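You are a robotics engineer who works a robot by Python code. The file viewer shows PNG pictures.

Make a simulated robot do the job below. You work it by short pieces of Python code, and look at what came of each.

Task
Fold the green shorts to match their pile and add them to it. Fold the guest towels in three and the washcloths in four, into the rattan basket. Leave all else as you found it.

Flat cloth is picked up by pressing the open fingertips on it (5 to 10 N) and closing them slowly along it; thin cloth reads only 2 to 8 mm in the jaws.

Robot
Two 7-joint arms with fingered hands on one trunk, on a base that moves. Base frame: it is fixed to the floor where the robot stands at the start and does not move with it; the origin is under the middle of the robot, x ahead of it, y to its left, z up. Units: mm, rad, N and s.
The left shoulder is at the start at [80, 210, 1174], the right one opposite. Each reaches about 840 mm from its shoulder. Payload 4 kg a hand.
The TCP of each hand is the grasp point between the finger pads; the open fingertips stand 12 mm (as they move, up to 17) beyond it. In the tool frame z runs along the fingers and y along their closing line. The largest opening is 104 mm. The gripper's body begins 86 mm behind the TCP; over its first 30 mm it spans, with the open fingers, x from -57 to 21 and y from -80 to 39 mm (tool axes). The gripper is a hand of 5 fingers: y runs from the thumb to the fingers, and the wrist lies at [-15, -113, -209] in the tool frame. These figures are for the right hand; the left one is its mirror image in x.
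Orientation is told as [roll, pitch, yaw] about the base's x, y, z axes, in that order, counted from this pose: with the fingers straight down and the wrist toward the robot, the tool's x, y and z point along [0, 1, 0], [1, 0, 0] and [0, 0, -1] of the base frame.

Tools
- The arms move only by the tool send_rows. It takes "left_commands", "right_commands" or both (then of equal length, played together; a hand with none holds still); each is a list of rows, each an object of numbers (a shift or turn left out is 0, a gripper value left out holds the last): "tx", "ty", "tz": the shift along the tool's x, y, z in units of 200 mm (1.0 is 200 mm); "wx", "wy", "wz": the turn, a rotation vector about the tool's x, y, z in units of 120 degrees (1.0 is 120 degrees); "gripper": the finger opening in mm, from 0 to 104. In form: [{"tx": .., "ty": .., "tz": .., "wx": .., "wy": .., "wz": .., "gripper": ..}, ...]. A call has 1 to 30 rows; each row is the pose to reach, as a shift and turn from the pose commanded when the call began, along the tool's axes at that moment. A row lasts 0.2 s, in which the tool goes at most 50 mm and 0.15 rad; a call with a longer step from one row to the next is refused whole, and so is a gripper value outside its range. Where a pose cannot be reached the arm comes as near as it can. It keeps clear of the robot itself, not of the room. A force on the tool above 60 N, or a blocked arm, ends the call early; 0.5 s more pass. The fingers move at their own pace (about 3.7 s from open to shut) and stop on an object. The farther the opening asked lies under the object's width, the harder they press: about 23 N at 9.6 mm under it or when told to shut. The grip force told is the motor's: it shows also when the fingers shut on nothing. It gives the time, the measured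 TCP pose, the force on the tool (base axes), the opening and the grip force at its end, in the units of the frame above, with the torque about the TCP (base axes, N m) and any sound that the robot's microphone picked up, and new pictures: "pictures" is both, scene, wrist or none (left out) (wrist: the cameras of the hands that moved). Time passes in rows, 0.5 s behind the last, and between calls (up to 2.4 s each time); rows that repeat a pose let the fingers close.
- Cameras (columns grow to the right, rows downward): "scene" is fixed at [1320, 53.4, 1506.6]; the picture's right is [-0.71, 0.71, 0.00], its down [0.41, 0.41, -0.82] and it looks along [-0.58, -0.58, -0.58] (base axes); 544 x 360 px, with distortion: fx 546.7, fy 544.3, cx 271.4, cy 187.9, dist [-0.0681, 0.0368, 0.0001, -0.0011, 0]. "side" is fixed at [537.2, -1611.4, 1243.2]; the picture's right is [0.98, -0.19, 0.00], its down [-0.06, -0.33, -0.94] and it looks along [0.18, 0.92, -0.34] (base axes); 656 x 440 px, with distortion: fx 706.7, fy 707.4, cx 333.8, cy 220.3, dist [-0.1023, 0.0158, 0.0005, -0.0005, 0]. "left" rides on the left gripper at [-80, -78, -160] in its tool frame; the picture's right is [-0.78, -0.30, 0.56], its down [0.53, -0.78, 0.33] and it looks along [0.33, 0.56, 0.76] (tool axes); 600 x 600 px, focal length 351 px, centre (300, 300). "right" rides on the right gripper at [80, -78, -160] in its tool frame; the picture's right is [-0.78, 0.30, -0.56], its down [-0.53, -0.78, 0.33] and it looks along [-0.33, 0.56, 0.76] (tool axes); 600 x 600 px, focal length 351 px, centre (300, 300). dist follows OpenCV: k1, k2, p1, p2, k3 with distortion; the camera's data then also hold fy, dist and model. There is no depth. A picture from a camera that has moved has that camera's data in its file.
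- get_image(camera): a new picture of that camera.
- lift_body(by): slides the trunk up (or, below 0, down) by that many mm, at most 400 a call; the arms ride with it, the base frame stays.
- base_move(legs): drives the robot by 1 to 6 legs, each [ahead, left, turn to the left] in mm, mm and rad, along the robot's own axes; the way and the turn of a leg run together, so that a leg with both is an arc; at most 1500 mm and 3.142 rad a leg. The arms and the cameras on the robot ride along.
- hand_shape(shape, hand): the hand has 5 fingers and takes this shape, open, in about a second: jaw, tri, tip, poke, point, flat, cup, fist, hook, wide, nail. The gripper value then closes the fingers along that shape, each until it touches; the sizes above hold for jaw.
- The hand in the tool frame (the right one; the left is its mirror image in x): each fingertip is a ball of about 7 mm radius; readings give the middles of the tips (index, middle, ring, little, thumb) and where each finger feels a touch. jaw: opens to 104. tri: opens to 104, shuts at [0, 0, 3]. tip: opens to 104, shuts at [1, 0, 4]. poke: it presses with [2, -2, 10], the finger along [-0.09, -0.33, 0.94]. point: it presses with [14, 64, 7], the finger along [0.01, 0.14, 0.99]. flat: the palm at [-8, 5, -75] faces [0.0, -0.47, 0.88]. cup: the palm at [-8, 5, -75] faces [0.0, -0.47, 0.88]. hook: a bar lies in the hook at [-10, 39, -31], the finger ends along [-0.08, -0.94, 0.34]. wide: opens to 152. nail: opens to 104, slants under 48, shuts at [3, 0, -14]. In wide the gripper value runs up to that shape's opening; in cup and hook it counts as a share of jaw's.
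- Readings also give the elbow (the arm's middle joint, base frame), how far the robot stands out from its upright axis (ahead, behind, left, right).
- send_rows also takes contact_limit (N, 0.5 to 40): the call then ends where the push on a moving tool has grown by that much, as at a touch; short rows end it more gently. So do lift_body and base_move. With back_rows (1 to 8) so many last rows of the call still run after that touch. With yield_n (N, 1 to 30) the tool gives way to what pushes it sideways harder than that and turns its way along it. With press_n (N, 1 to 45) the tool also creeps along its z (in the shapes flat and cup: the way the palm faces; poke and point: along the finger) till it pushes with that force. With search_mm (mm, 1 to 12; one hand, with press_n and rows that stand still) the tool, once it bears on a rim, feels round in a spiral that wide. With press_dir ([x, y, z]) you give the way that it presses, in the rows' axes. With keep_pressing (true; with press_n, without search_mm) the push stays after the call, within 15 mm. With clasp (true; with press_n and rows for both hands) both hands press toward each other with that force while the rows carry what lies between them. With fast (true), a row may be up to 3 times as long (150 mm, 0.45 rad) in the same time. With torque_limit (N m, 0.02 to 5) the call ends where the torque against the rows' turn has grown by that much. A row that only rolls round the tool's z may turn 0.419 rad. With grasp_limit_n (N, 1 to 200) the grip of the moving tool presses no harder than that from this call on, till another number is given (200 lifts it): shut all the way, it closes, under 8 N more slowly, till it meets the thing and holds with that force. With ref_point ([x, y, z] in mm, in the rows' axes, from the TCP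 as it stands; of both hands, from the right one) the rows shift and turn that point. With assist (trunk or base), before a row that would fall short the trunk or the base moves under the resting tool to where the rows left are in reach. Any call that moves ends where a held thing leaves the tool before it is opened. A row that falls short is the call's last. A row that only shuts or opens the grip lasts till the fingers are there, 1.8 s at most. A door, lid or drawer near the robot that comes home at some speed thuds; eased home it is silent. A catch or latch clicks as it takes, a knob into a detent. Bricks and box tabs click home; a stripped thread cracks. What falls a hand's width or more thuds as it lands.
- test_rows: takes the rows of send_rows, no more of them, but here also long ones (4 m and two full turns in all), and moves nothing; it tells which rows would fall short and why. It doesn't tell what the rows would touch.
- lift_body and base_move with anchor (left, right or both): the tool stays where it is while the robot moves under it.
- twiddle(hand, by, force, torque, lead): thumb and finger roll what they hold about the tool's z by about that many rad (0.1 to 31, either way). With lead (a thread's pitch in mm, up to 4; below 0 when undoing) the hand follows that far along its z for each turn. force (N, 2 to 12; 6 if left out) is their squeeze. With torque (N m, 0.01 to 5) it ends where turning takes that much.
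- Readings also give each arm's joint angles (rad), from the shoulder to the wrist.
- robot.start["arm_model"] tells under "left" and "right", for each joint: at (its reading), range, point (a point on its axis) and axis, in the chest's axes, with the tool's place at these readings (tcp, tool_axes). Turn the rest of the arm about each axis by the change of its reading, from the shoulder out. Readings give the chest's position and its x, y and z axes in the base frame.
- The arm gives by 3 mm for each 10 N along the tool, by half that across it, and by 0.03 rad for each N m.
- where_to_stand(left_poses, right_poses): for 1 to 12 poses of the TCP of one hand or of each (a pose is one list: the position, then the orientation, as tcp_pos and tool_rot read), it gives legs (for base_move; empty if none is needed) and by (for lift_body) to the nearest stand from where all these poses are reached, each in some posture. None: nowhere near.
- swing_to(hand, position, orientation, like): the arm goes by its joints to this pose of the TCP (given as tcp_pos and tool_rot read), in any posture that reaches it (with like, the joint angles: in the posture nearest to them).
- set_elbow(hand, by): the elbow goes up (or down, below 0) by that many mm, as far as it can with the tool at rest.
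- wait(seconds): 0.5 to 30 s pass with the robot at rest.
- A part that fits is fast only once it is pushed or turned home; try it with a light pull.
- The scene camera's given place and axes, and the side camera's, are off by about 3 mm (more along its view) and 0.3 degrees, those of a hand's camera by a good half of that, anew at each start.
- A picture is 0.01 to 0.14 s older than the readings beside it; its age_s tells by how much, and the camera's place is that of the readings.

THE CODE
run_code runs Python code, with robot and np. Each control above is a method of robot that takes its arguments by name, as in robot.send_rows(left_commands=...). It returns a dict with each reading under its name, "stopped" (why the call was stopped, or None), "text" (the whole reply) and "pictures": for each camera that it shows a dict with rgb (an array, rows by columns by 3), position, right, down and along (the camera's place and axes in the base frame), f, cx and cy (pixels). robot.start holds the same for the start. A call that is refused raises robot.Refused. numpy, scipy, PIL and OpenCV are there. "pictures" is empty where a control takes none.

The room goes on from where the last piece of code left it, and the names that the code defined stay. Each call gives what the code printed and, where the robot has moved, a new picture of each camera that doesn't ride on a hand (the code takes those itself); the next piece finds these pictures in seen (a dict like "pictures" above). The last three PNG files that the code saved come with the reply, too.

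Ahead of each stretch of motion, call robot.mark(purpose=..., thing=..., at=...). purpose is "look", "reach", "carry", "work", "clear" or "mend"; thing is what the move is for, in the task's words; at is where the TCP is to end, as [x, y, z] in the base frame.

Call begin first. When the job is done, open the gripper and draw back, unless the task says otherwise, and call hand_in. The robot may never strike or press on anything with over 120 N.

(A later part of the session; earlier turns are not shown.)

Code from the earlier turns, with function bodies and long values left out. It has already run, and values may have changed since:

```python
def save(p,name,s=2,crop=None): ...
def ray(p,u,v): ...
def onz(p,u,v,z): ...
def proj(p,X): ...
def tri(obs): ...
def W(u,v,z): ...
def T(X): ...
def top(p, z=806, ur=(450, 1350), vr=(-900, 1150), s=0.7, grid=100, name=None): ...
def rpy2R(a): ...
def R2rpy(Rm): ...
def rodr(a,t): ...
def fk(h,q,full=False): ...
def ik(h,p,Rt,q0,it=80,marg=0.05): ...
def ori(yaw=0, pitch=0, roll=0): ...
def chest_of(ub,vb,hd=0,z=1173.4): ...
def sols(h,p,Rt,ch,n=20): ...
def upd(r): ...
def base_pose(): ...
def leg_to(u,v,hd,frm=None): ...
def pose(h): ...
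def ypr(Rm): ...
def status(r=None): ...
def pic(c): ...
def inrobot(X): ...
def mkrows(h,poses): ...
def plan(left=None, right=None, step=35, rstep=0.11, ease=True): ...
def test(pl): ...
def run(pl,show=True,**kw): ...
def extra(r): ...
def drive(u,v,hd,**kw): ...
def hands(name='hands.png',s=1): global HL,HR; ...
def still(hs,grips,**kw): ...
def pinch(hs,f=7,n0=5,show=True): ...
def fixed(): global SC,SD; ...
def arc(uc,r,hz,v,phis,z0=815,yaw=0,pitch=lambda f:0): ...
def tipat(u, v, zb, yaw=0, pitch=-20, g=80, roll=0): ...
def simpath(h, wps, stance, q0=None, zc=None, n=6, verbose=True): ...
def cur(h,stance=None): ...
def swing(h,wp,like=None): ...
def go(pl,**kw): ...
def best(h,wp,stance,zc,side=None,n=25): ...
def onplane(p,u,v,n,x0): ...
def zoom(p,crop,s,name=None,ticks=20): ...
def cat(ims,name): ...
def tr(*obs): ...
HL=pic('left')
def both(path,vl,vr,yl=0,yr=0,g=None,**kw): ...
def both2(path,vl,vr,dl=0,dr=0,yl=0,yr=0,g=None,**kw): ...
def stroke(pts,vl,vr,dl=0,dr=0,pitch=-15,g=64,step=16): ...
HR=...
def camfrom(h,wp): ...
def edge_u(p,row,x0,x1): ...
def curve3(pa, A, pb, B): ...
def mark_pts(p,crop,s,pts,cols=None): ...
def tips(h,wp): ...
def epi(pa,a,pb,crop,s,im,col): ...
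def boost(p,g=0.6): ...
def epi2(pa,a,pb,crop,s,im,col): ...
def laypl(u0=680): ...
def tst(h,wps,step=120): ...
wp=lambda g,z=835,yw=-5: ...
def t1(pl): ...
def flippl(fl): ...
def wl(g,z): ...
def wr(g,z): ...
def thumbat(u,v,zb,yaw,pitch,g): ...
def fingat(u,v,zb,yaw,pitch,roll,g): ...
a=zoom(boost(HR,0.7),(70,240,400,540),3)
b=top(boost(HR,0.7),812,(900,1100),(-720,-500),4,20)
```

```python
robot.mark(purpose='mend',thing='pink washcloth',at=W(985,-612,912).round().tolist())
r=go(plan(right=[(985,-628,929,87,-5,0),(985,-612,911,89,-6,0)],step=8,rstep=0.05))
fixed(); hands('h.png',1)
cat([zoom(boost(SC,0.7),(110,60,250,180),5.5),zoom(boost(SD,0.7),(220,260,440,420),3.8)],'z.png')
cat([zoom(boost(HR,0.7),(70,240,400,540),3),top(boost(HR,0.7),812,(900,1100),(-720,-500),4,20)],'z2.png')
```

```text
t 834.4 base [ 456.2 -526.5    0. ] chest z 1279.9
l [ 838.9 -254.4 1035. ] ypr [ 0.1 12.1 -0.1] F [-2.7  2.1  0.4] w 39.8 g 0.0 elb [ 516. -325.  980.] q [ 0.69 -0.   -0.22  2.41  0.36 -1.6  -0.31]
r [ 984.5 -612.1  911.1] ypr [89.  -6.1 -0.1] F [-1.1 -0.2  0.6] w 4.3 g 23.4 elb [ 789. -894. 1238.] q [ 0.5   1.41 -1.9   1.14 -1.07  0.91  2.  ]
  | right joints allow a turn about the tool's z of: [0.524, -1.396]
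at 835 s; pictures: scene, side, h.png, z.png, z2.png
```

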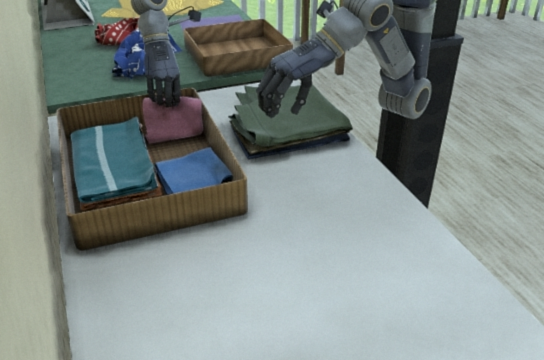

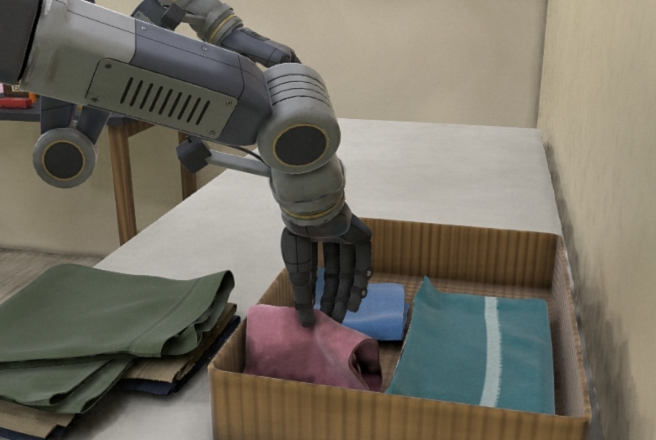

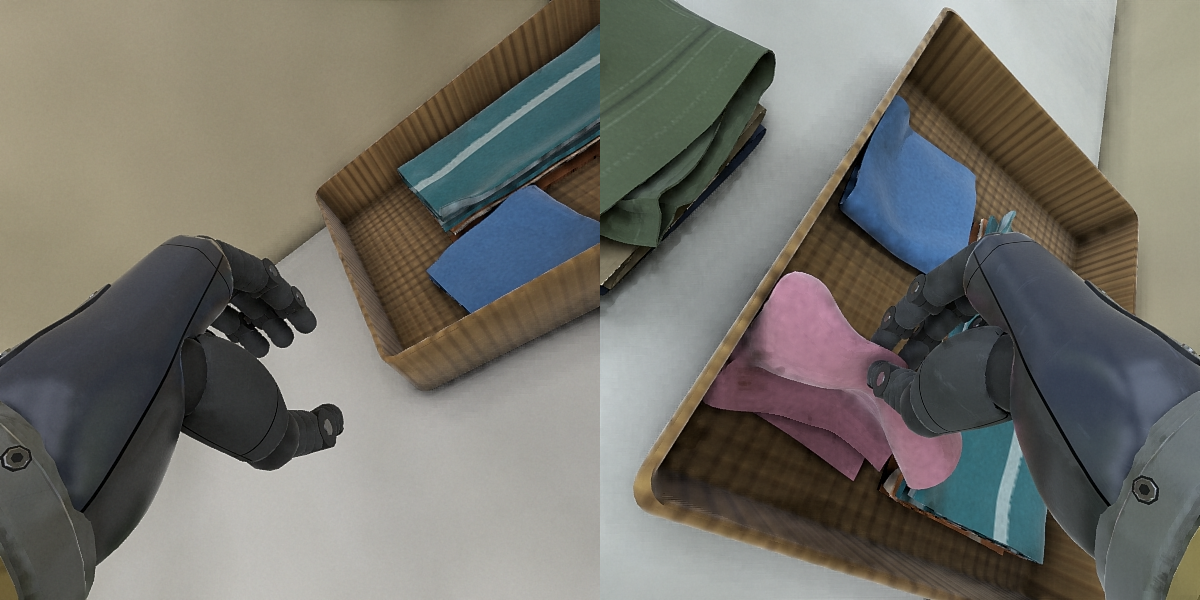

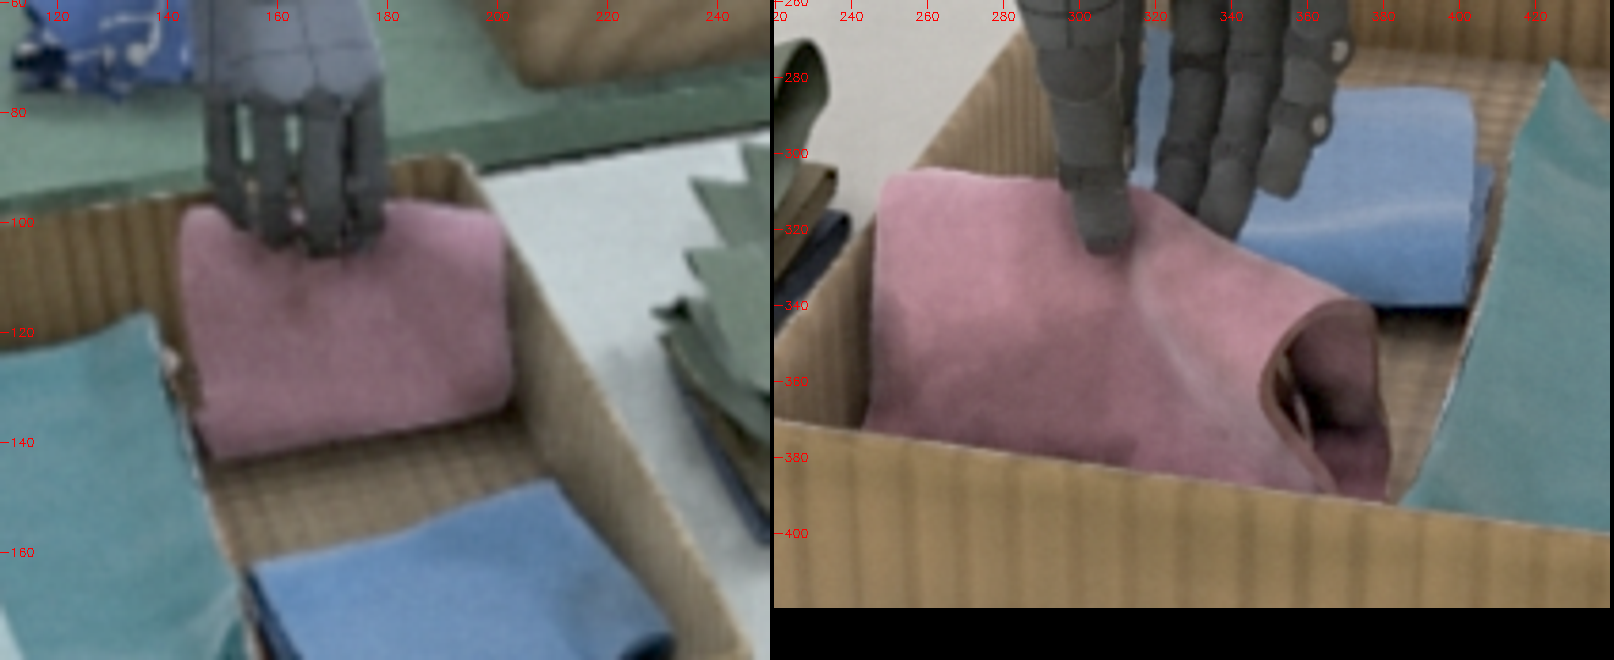

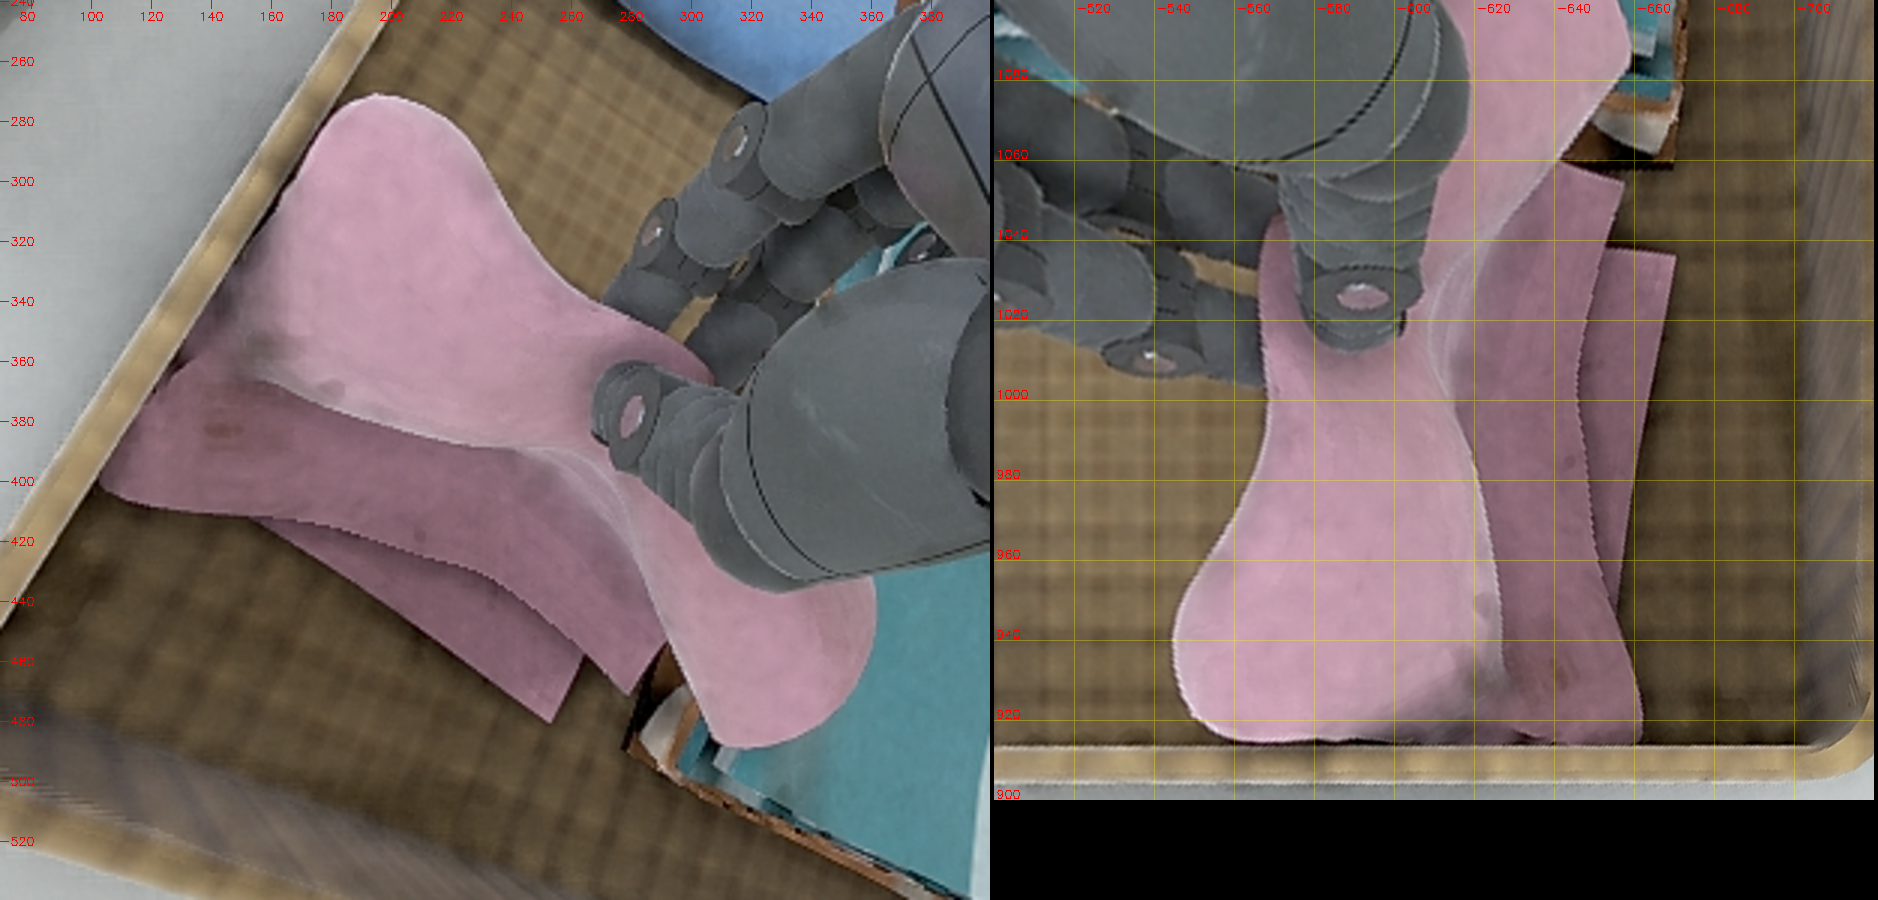

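```python
robot.mark(purpose='mend',thing='pink washcloth',at=W(985,-548,834).round().tolist())
r=go(plan(right=[(985,-595,894,90,-7,0),(985,-577,875,90,-8,0),(985,-556,849,90,-9,0),(985,-548,834,90,-10,0)],step=12,rstep=0.05))
fixed(); hands('h.png',1)
cat([zoom(boost(SC,0.7),(110,70,250,190),5.5),zoom(boost(SD,0.7),(220,260,440,420),3.8)],'z.png')
cat([zoom(boost(HR,0.7),(0,240,400,600),2.4),top(boost(HR,0.7),816,(900,1100),(-720,-500),4,20)],'z2.png')
```

```text
t 836.8 base [ 456.1 -526.5    0. ] chest z 1280.0
l [ 838.5 -254.1 1035.1] ypr [ 0.1 12.2 -0.1] F [-2.7  2.   0.7] w 39.8 g 0.0 elb [ 516. -325.  980.] q [ 0.69 -0.   -0.22  2.41  0.36 -1.6  -0.31]
r [ 984.4 -547.4  835.4] ypr [ 89.9 -10.    0.4] F [-0.9 -0.5  4.8] w 4.3 g 22.9 elb [ 814. -817. 1199.] q [ 0.23  1.27 -1.94  0.9  -1.11  0.83  2.03]
  | right joints allow a turn about the tool's z of: [0.524, -0.698]
at 837 s; pictures: scene, side, h.png, z.png, z2.png
```

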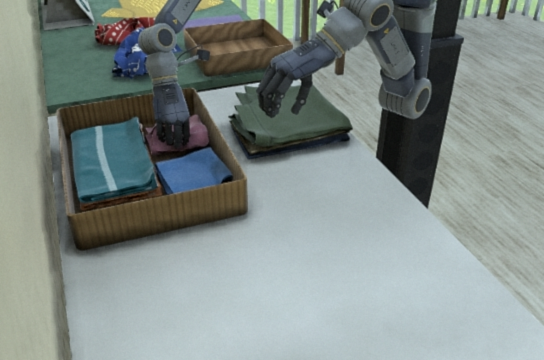

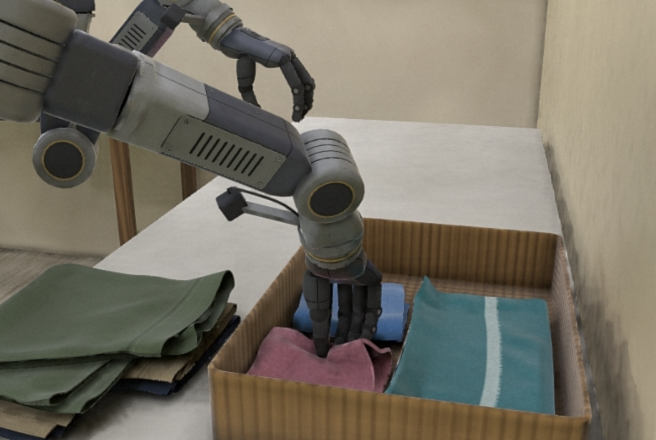

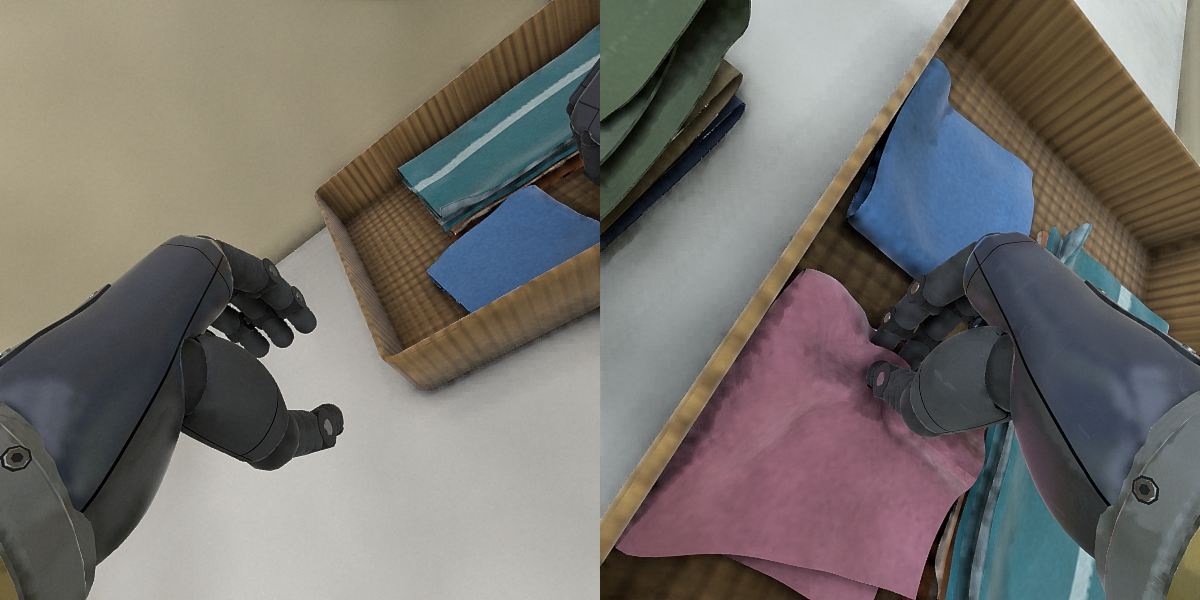

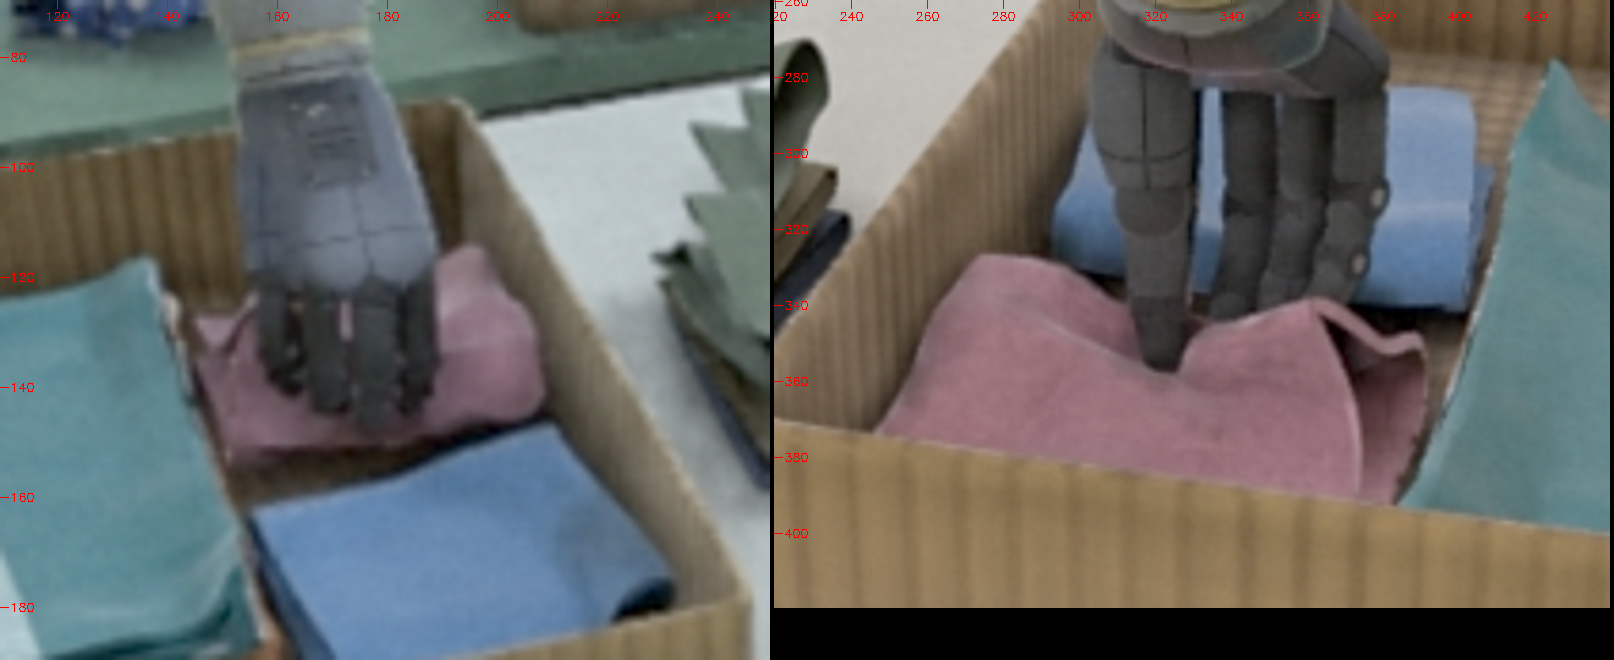

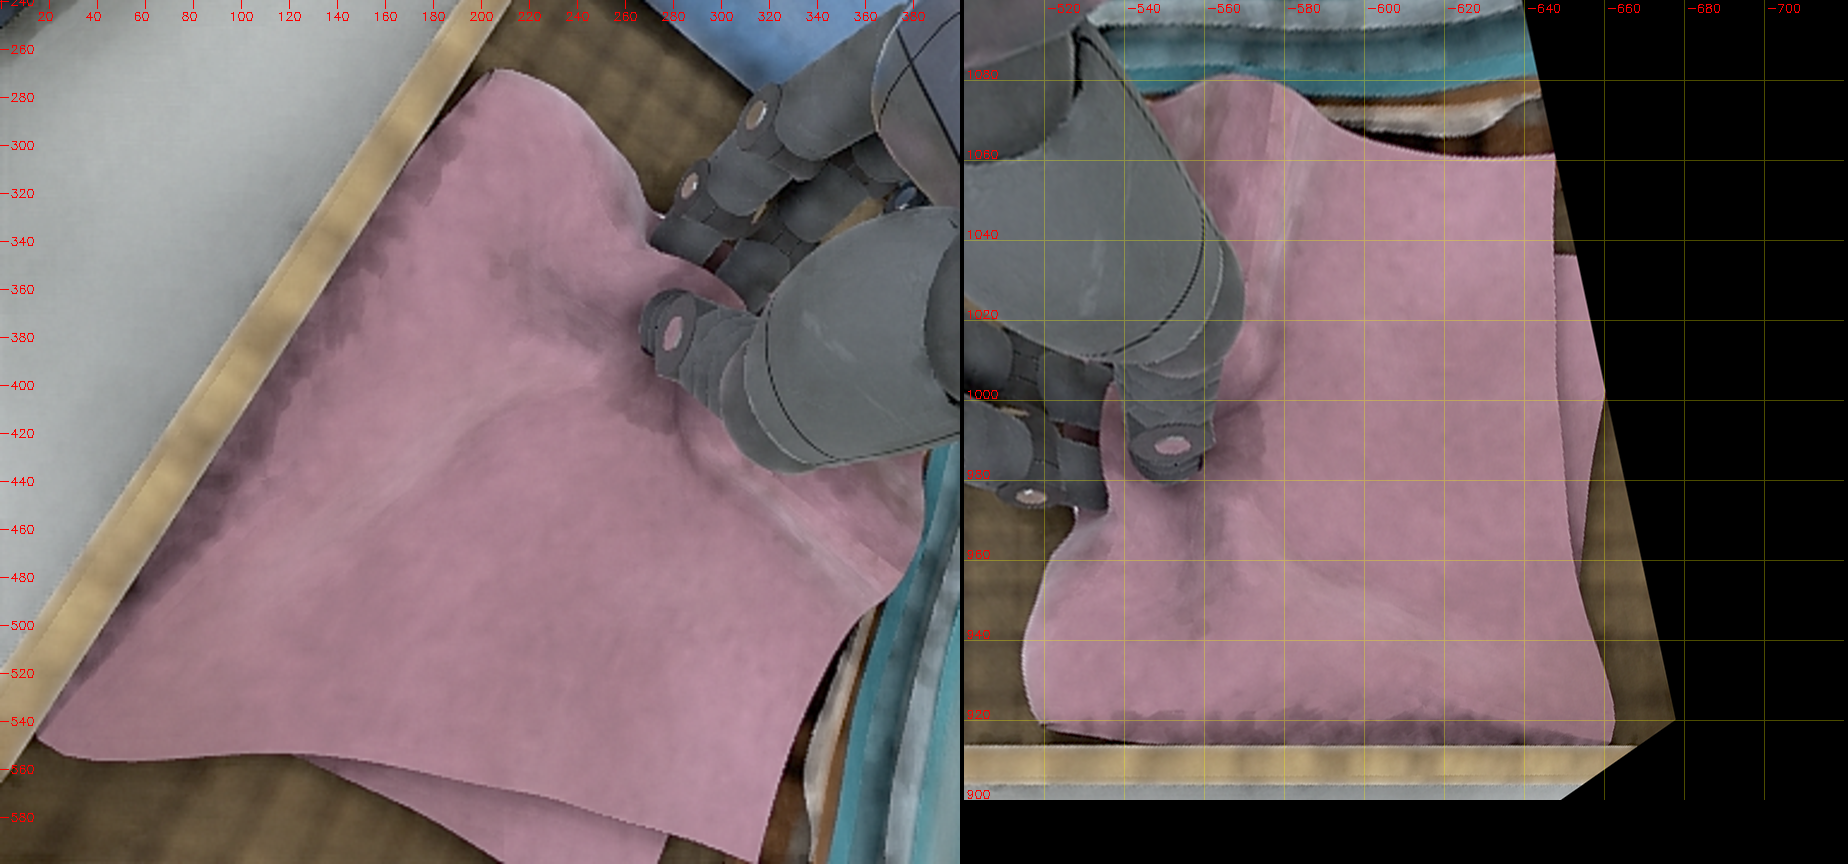

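```python
robot.mark(purpose='clear',thing='pink washcloth',at=W(975,-545,1010).round().tolist())
ps=[(W(985,-546,837),ori(90,-10,0),12),(W(985,-543,839),ori(90,-10,0),18),(W(985,-540,843),ori(90,-10,0),24),(W(985,-539,852),ori(90,-9,0),26),(W(985,-538,868),ori(90,-8,0),28),(W(985,-538,892),ori(90,-7,0),30),(W(983,-539,922),ori(90,-6,0),34),(W(980,-541,955),ori(90,-5,0),38),(W(977,-543,985),ori(90,-5,0),40),(W(975,-545,1003),ori(90,-5,0),40),(W(975,-545,1010),ori(90,-5,0),40)]
r=go({'right':ps})
fixed(); hands('h.png',1)
cat([zoom(boost(SC,0.7),(110,70,250,190),5.5),zoom(boost(SD,0.7),(220,260,440,420),3.8)],'z.png')
cat([zoom(boost(HR,0.7),(100,200,400,500),3),top(boost(HR,0.7),816,(900,1100),(-720,-480),4,20)],'z2.png')
```

```text
t 839.3 base [ 456.2 -526.5    0. ] chest z 1279.9
l [ 838.9 -254.3 1034.9] ypr [ 0.1 12.1 -0.1] F [-2.3  1.8  0.6] w 39.8 g 0.1 elb [ 516. -325.  980.] q [ 0.69 -0.   -0.22  2.41  0.36 -1.61 -0.31]
r [ 974.4 -545.5 1008.9] ypr [90.  -5.2 -0.2] F [-0.4 -0.5 -0.9] w 41.0 g 0.1 elb [ 805. -870. 1297.] q [ 0.4   1.61 -1.82  1.25 -1.01  0.96  2.22]
  | right joints allow a turn about the tool's z of: [0.524, -1.396]
at 839 s; pictures: scene, side, h.png, z.png, z2.png
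```

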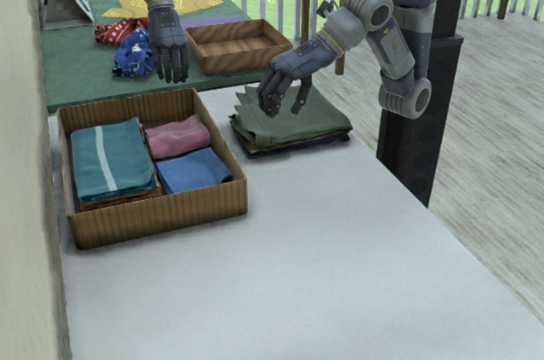

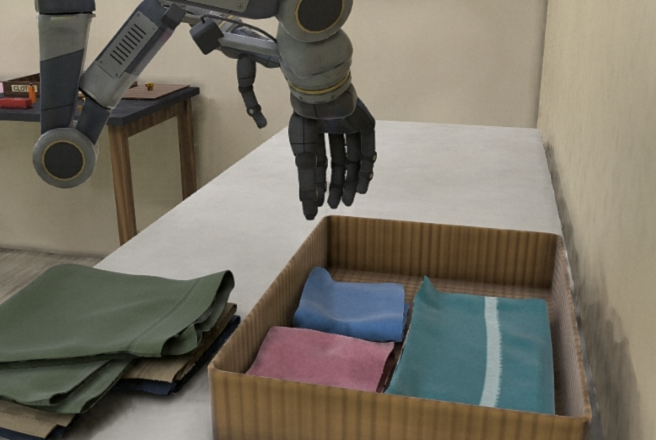

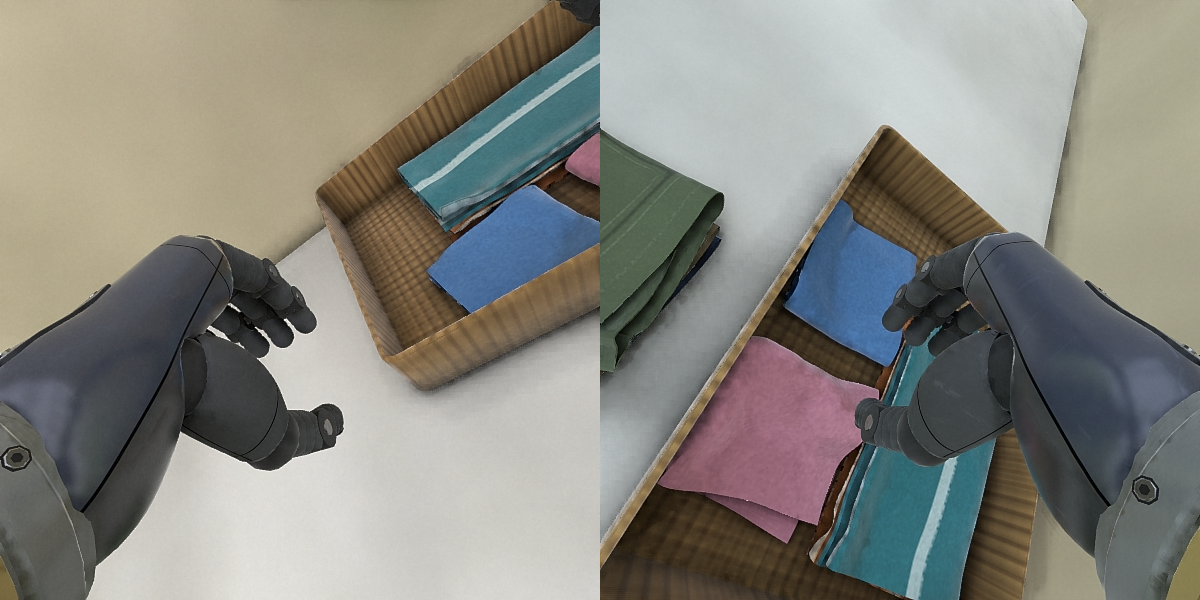

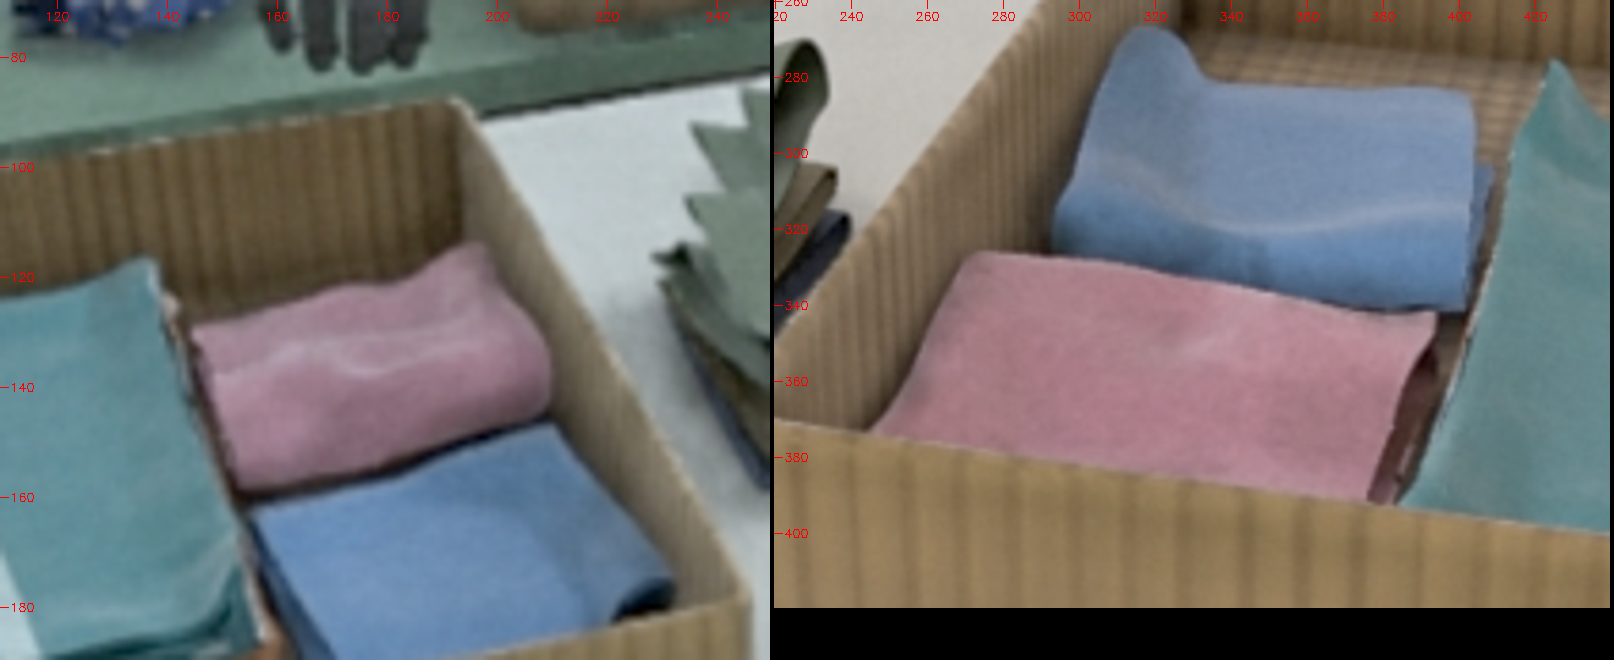

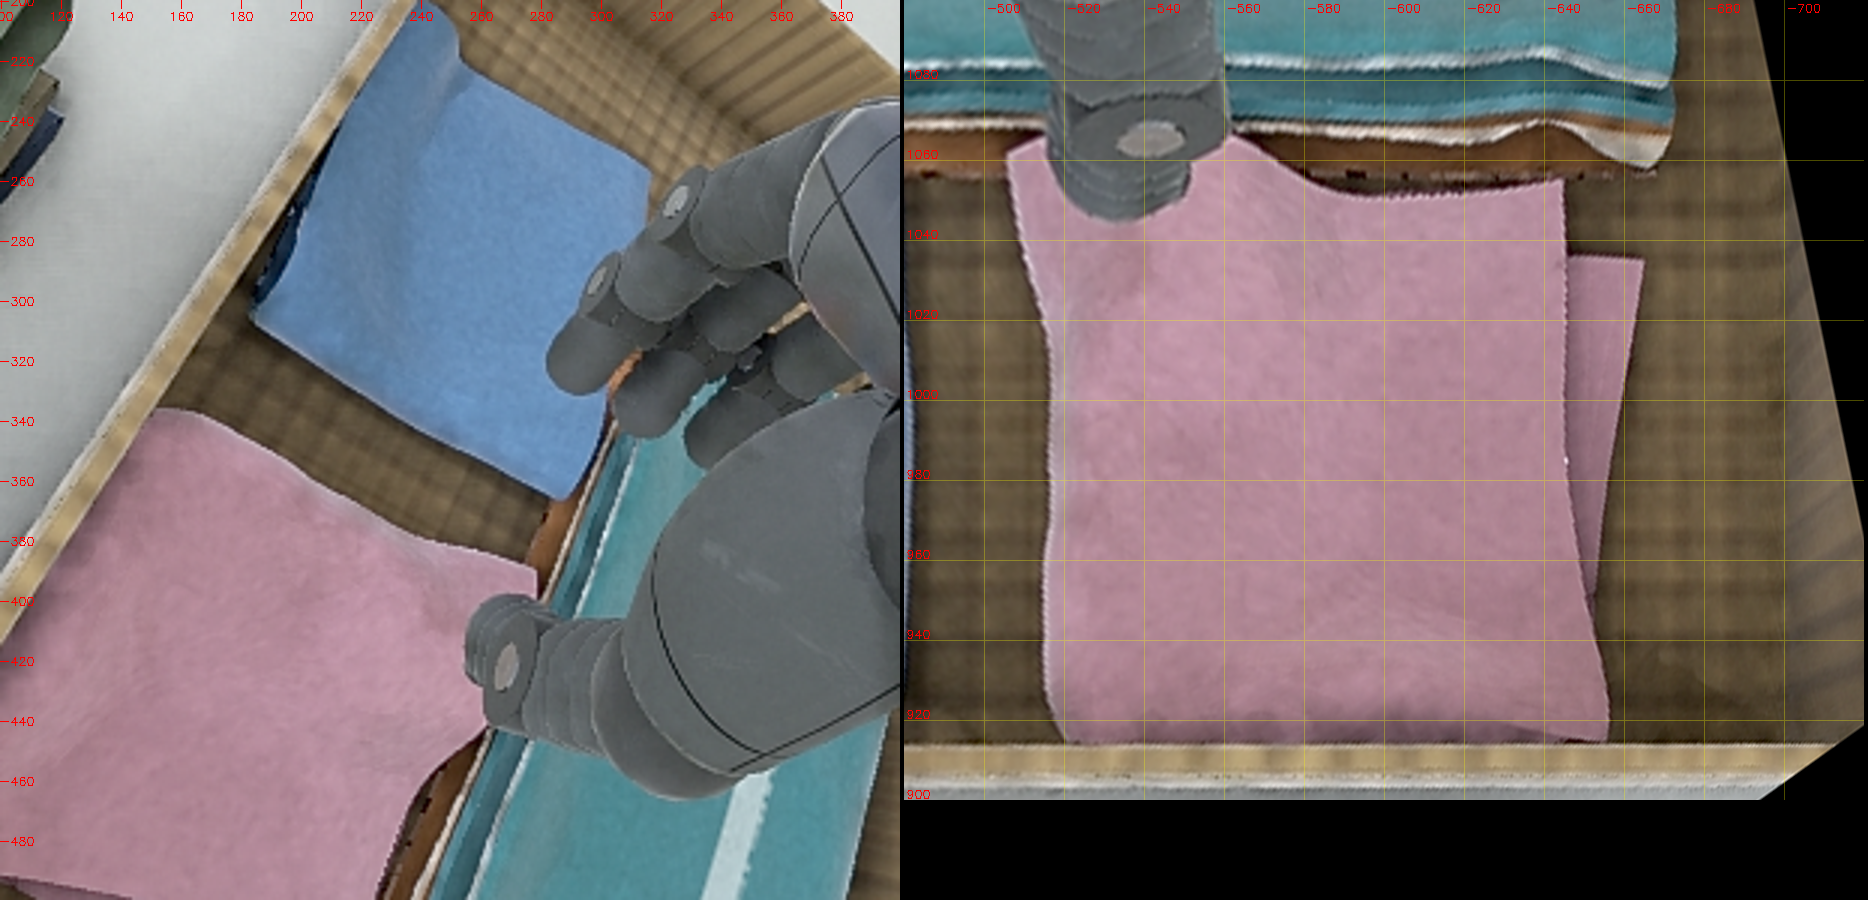

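```python
cat([top(boost(HR,0.7),820,(880,1120),(-700,-280),2.2,20),top(boost(HL,0.7),820,(880,1120),(-700,-280),2.2,20)],'z2.png')
cat([top(boost(SC,0.7),820,(880,1120),(-700,-280),2.2,20),top(boost(SD,0.7),820,(880,1120),(-700,-280),2.2,20)],'z3.png')
cat([zoom(boost(HL,0.7),(380,100,600,340),4),zoom(boost(SC,0.7),(135,105,245,205),8)],'z.png')
```

```text
at 839 s; pictures: z2.png, z3.png, z.png
```

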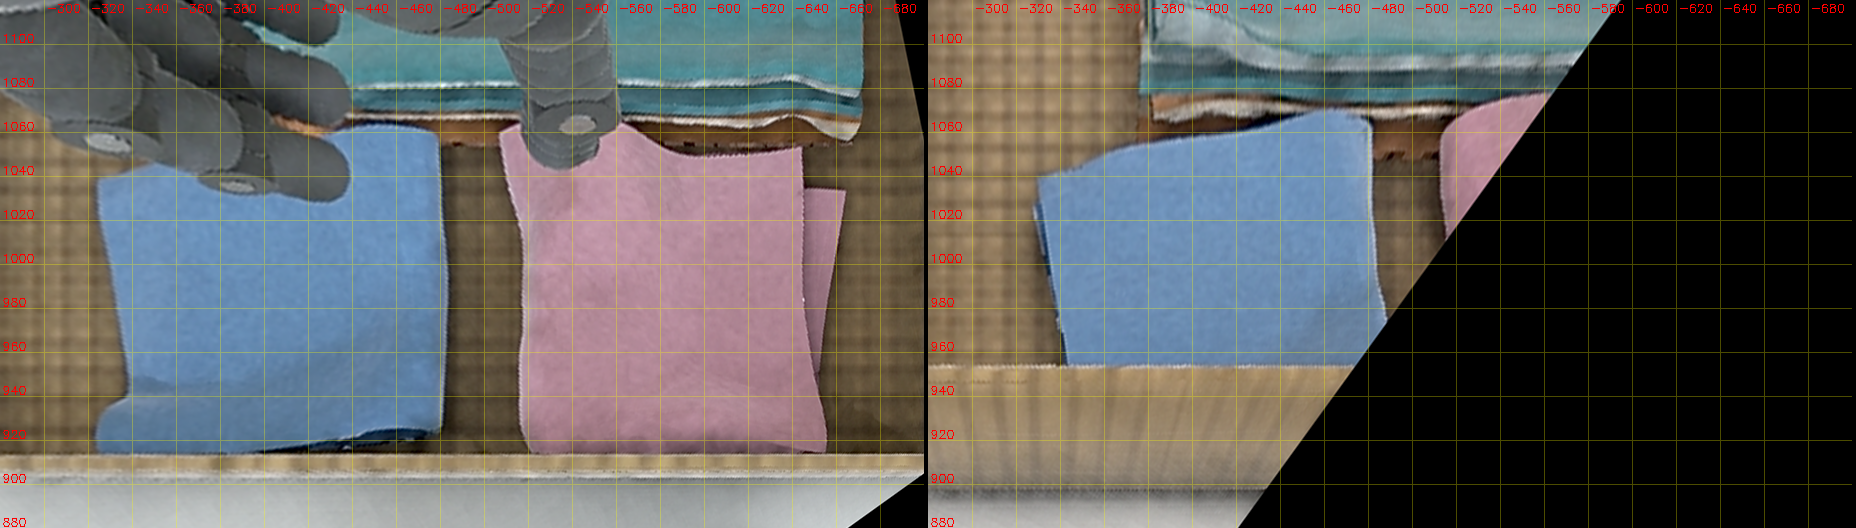

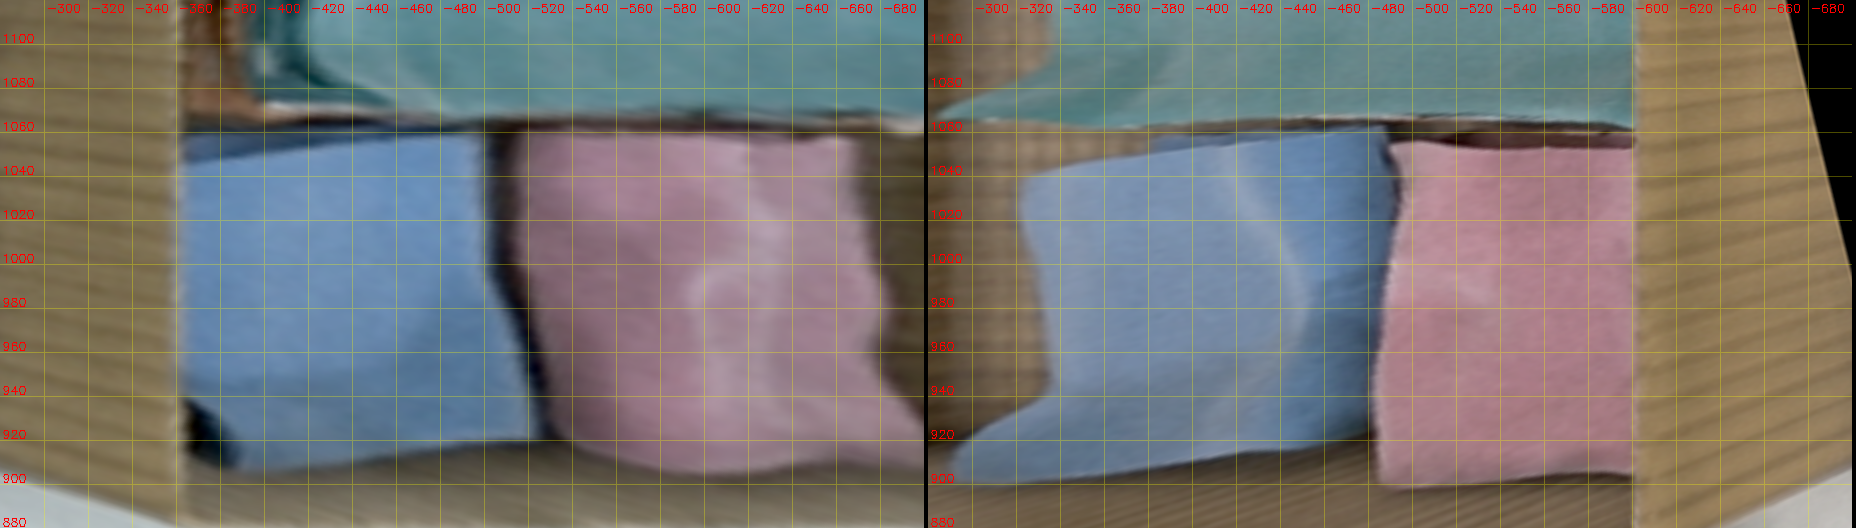

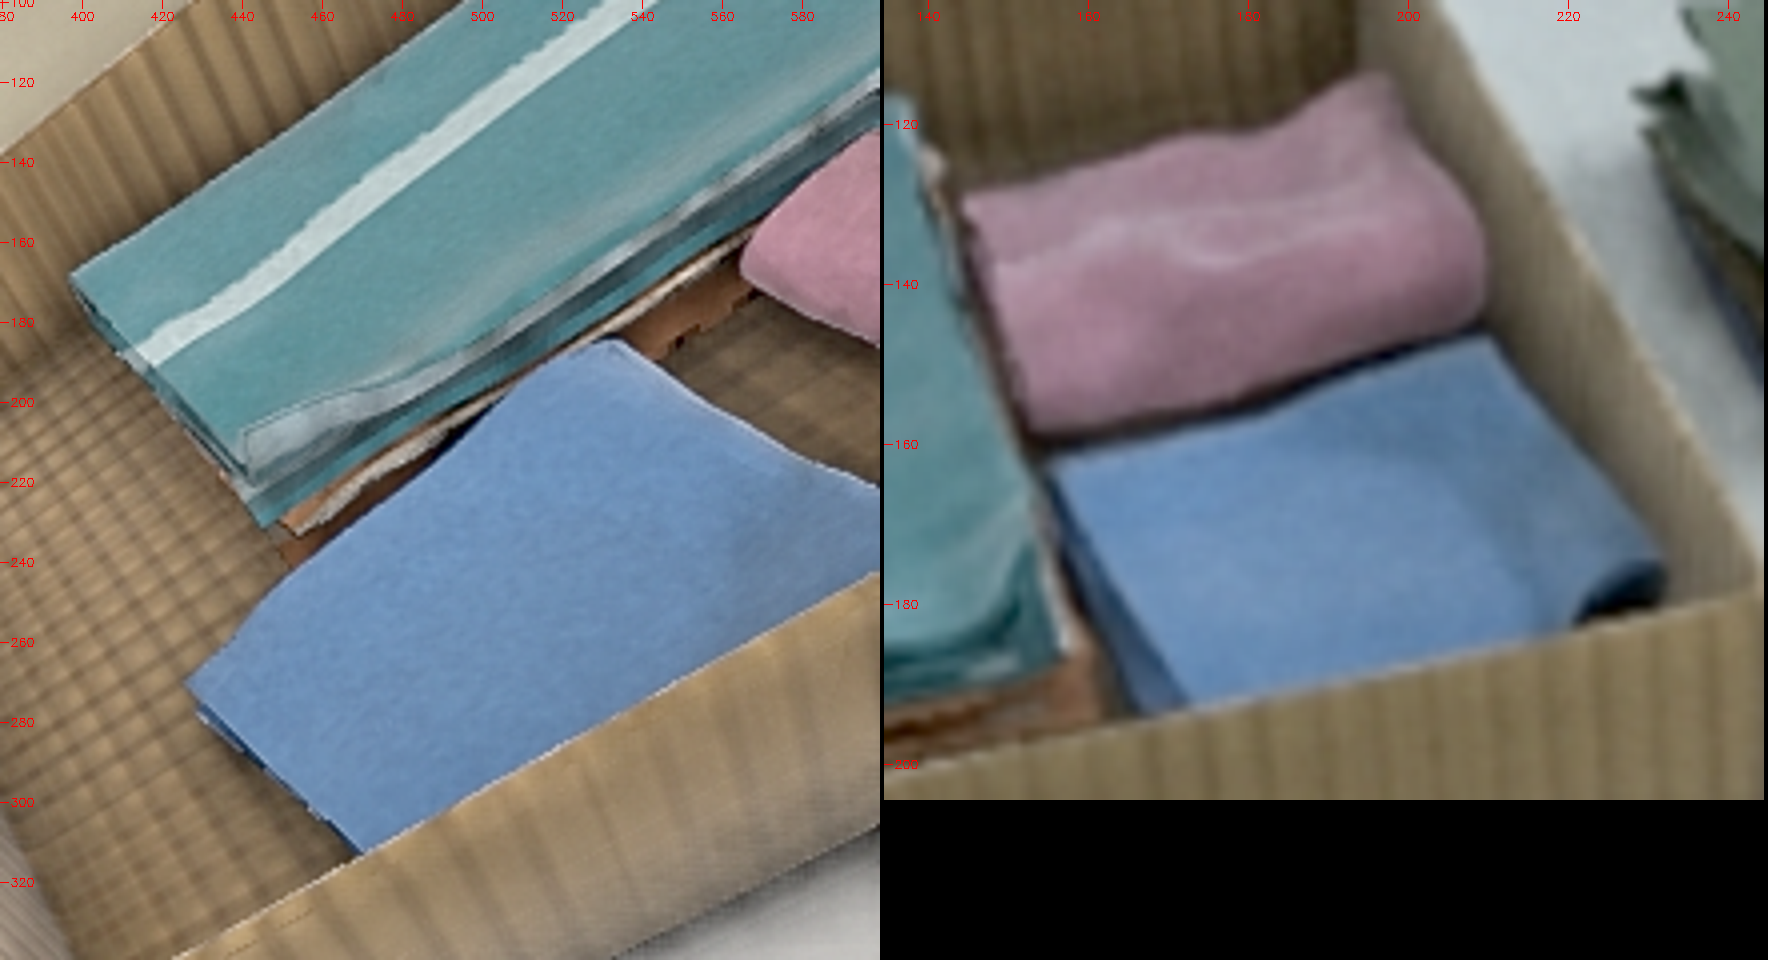

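```python
robot.mark(purpose='work',thing='pink washcloth',at=W(1008,-556,830).round().tolist())
r=go(plan(right=[(995,-566,930,90,-4,0,14),(1008,-572,868,90,-3,0,12),(1008,-567,850,90,-3,0,12)],step=30))
r=go(plan(right=[(1008,-561,838,90,-3,0),(1008,-556,829,90,-3,0)],step=7,ease=False),contact_limit=6)
fixed(); hands('h.png',1)
cat([zoom(boost(SC,0.7),(110,70,250,190),5.5),zoom(boost(SD,0.7),(220,260,440,420),3.8)],'z.png')
```

```text
t 841.3 base [ 456.2 -526.5    0. ] chest z 1279.9
l [ 838.8 -254.1 1034.9] ypr [ 0.1 12.2 -0.1] F [-2.4  2.   0.6] w 39.8 g 0.0 elb [ 516. -325.  980.] q [ 0.7  -0.   -0.22  2.41  0.36 -1.61 -0.31]
r [1008.6 -566.7  849.7] ypr [90.  -2.8 -0.1] F [-1.9 -0.6  1.4] w 10.5 g 0.1 elb [ 803. -839. 1187.] q [ 0.31  1.24 -1.84  0.83 -1.01  0.9   1.81]
  | right joints allow a turn about the tool's z of: [0.698, -0.524]
STOPPED: stopped in row 4 (right hand): the force on the tool changed by as much as was asked; the commanded pose now lies on the row's line, as far along as the tool got
t 843.0 base [ 456.1 -526.5    0. ] chest z 1279.9
l [ 838.9 -254.4 1035. ] ypr [ 0.1 12.2 -0.1] F [-2.1  2.3  0.5] w 39.8 g 0.0 elb [ 516. -325.  980.] q [ 0.69 -0.   -0.22  2.41  0.36 -1.6  -0.31]
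r [1008.6 -557.3  834.2] ypr [90.  -2.8 -0.2] F [-1.9 -2.8  5.2] w 11.7 g 0.0 elb [ 805. -826. 1177.] q [ 0.26  1.2  -1.83  0.77 -1.    0.88  1.79]
  | right joints allow a turn about the tool's z of: [0.698, -0.524]
  | stopped in row 4 (right hand): the force on the tool changed by as much as was asked; the commanded pose now lies on the row's line, as far along as the tool got
at 843 s; pictures: scene, side, h.png, z.png
```

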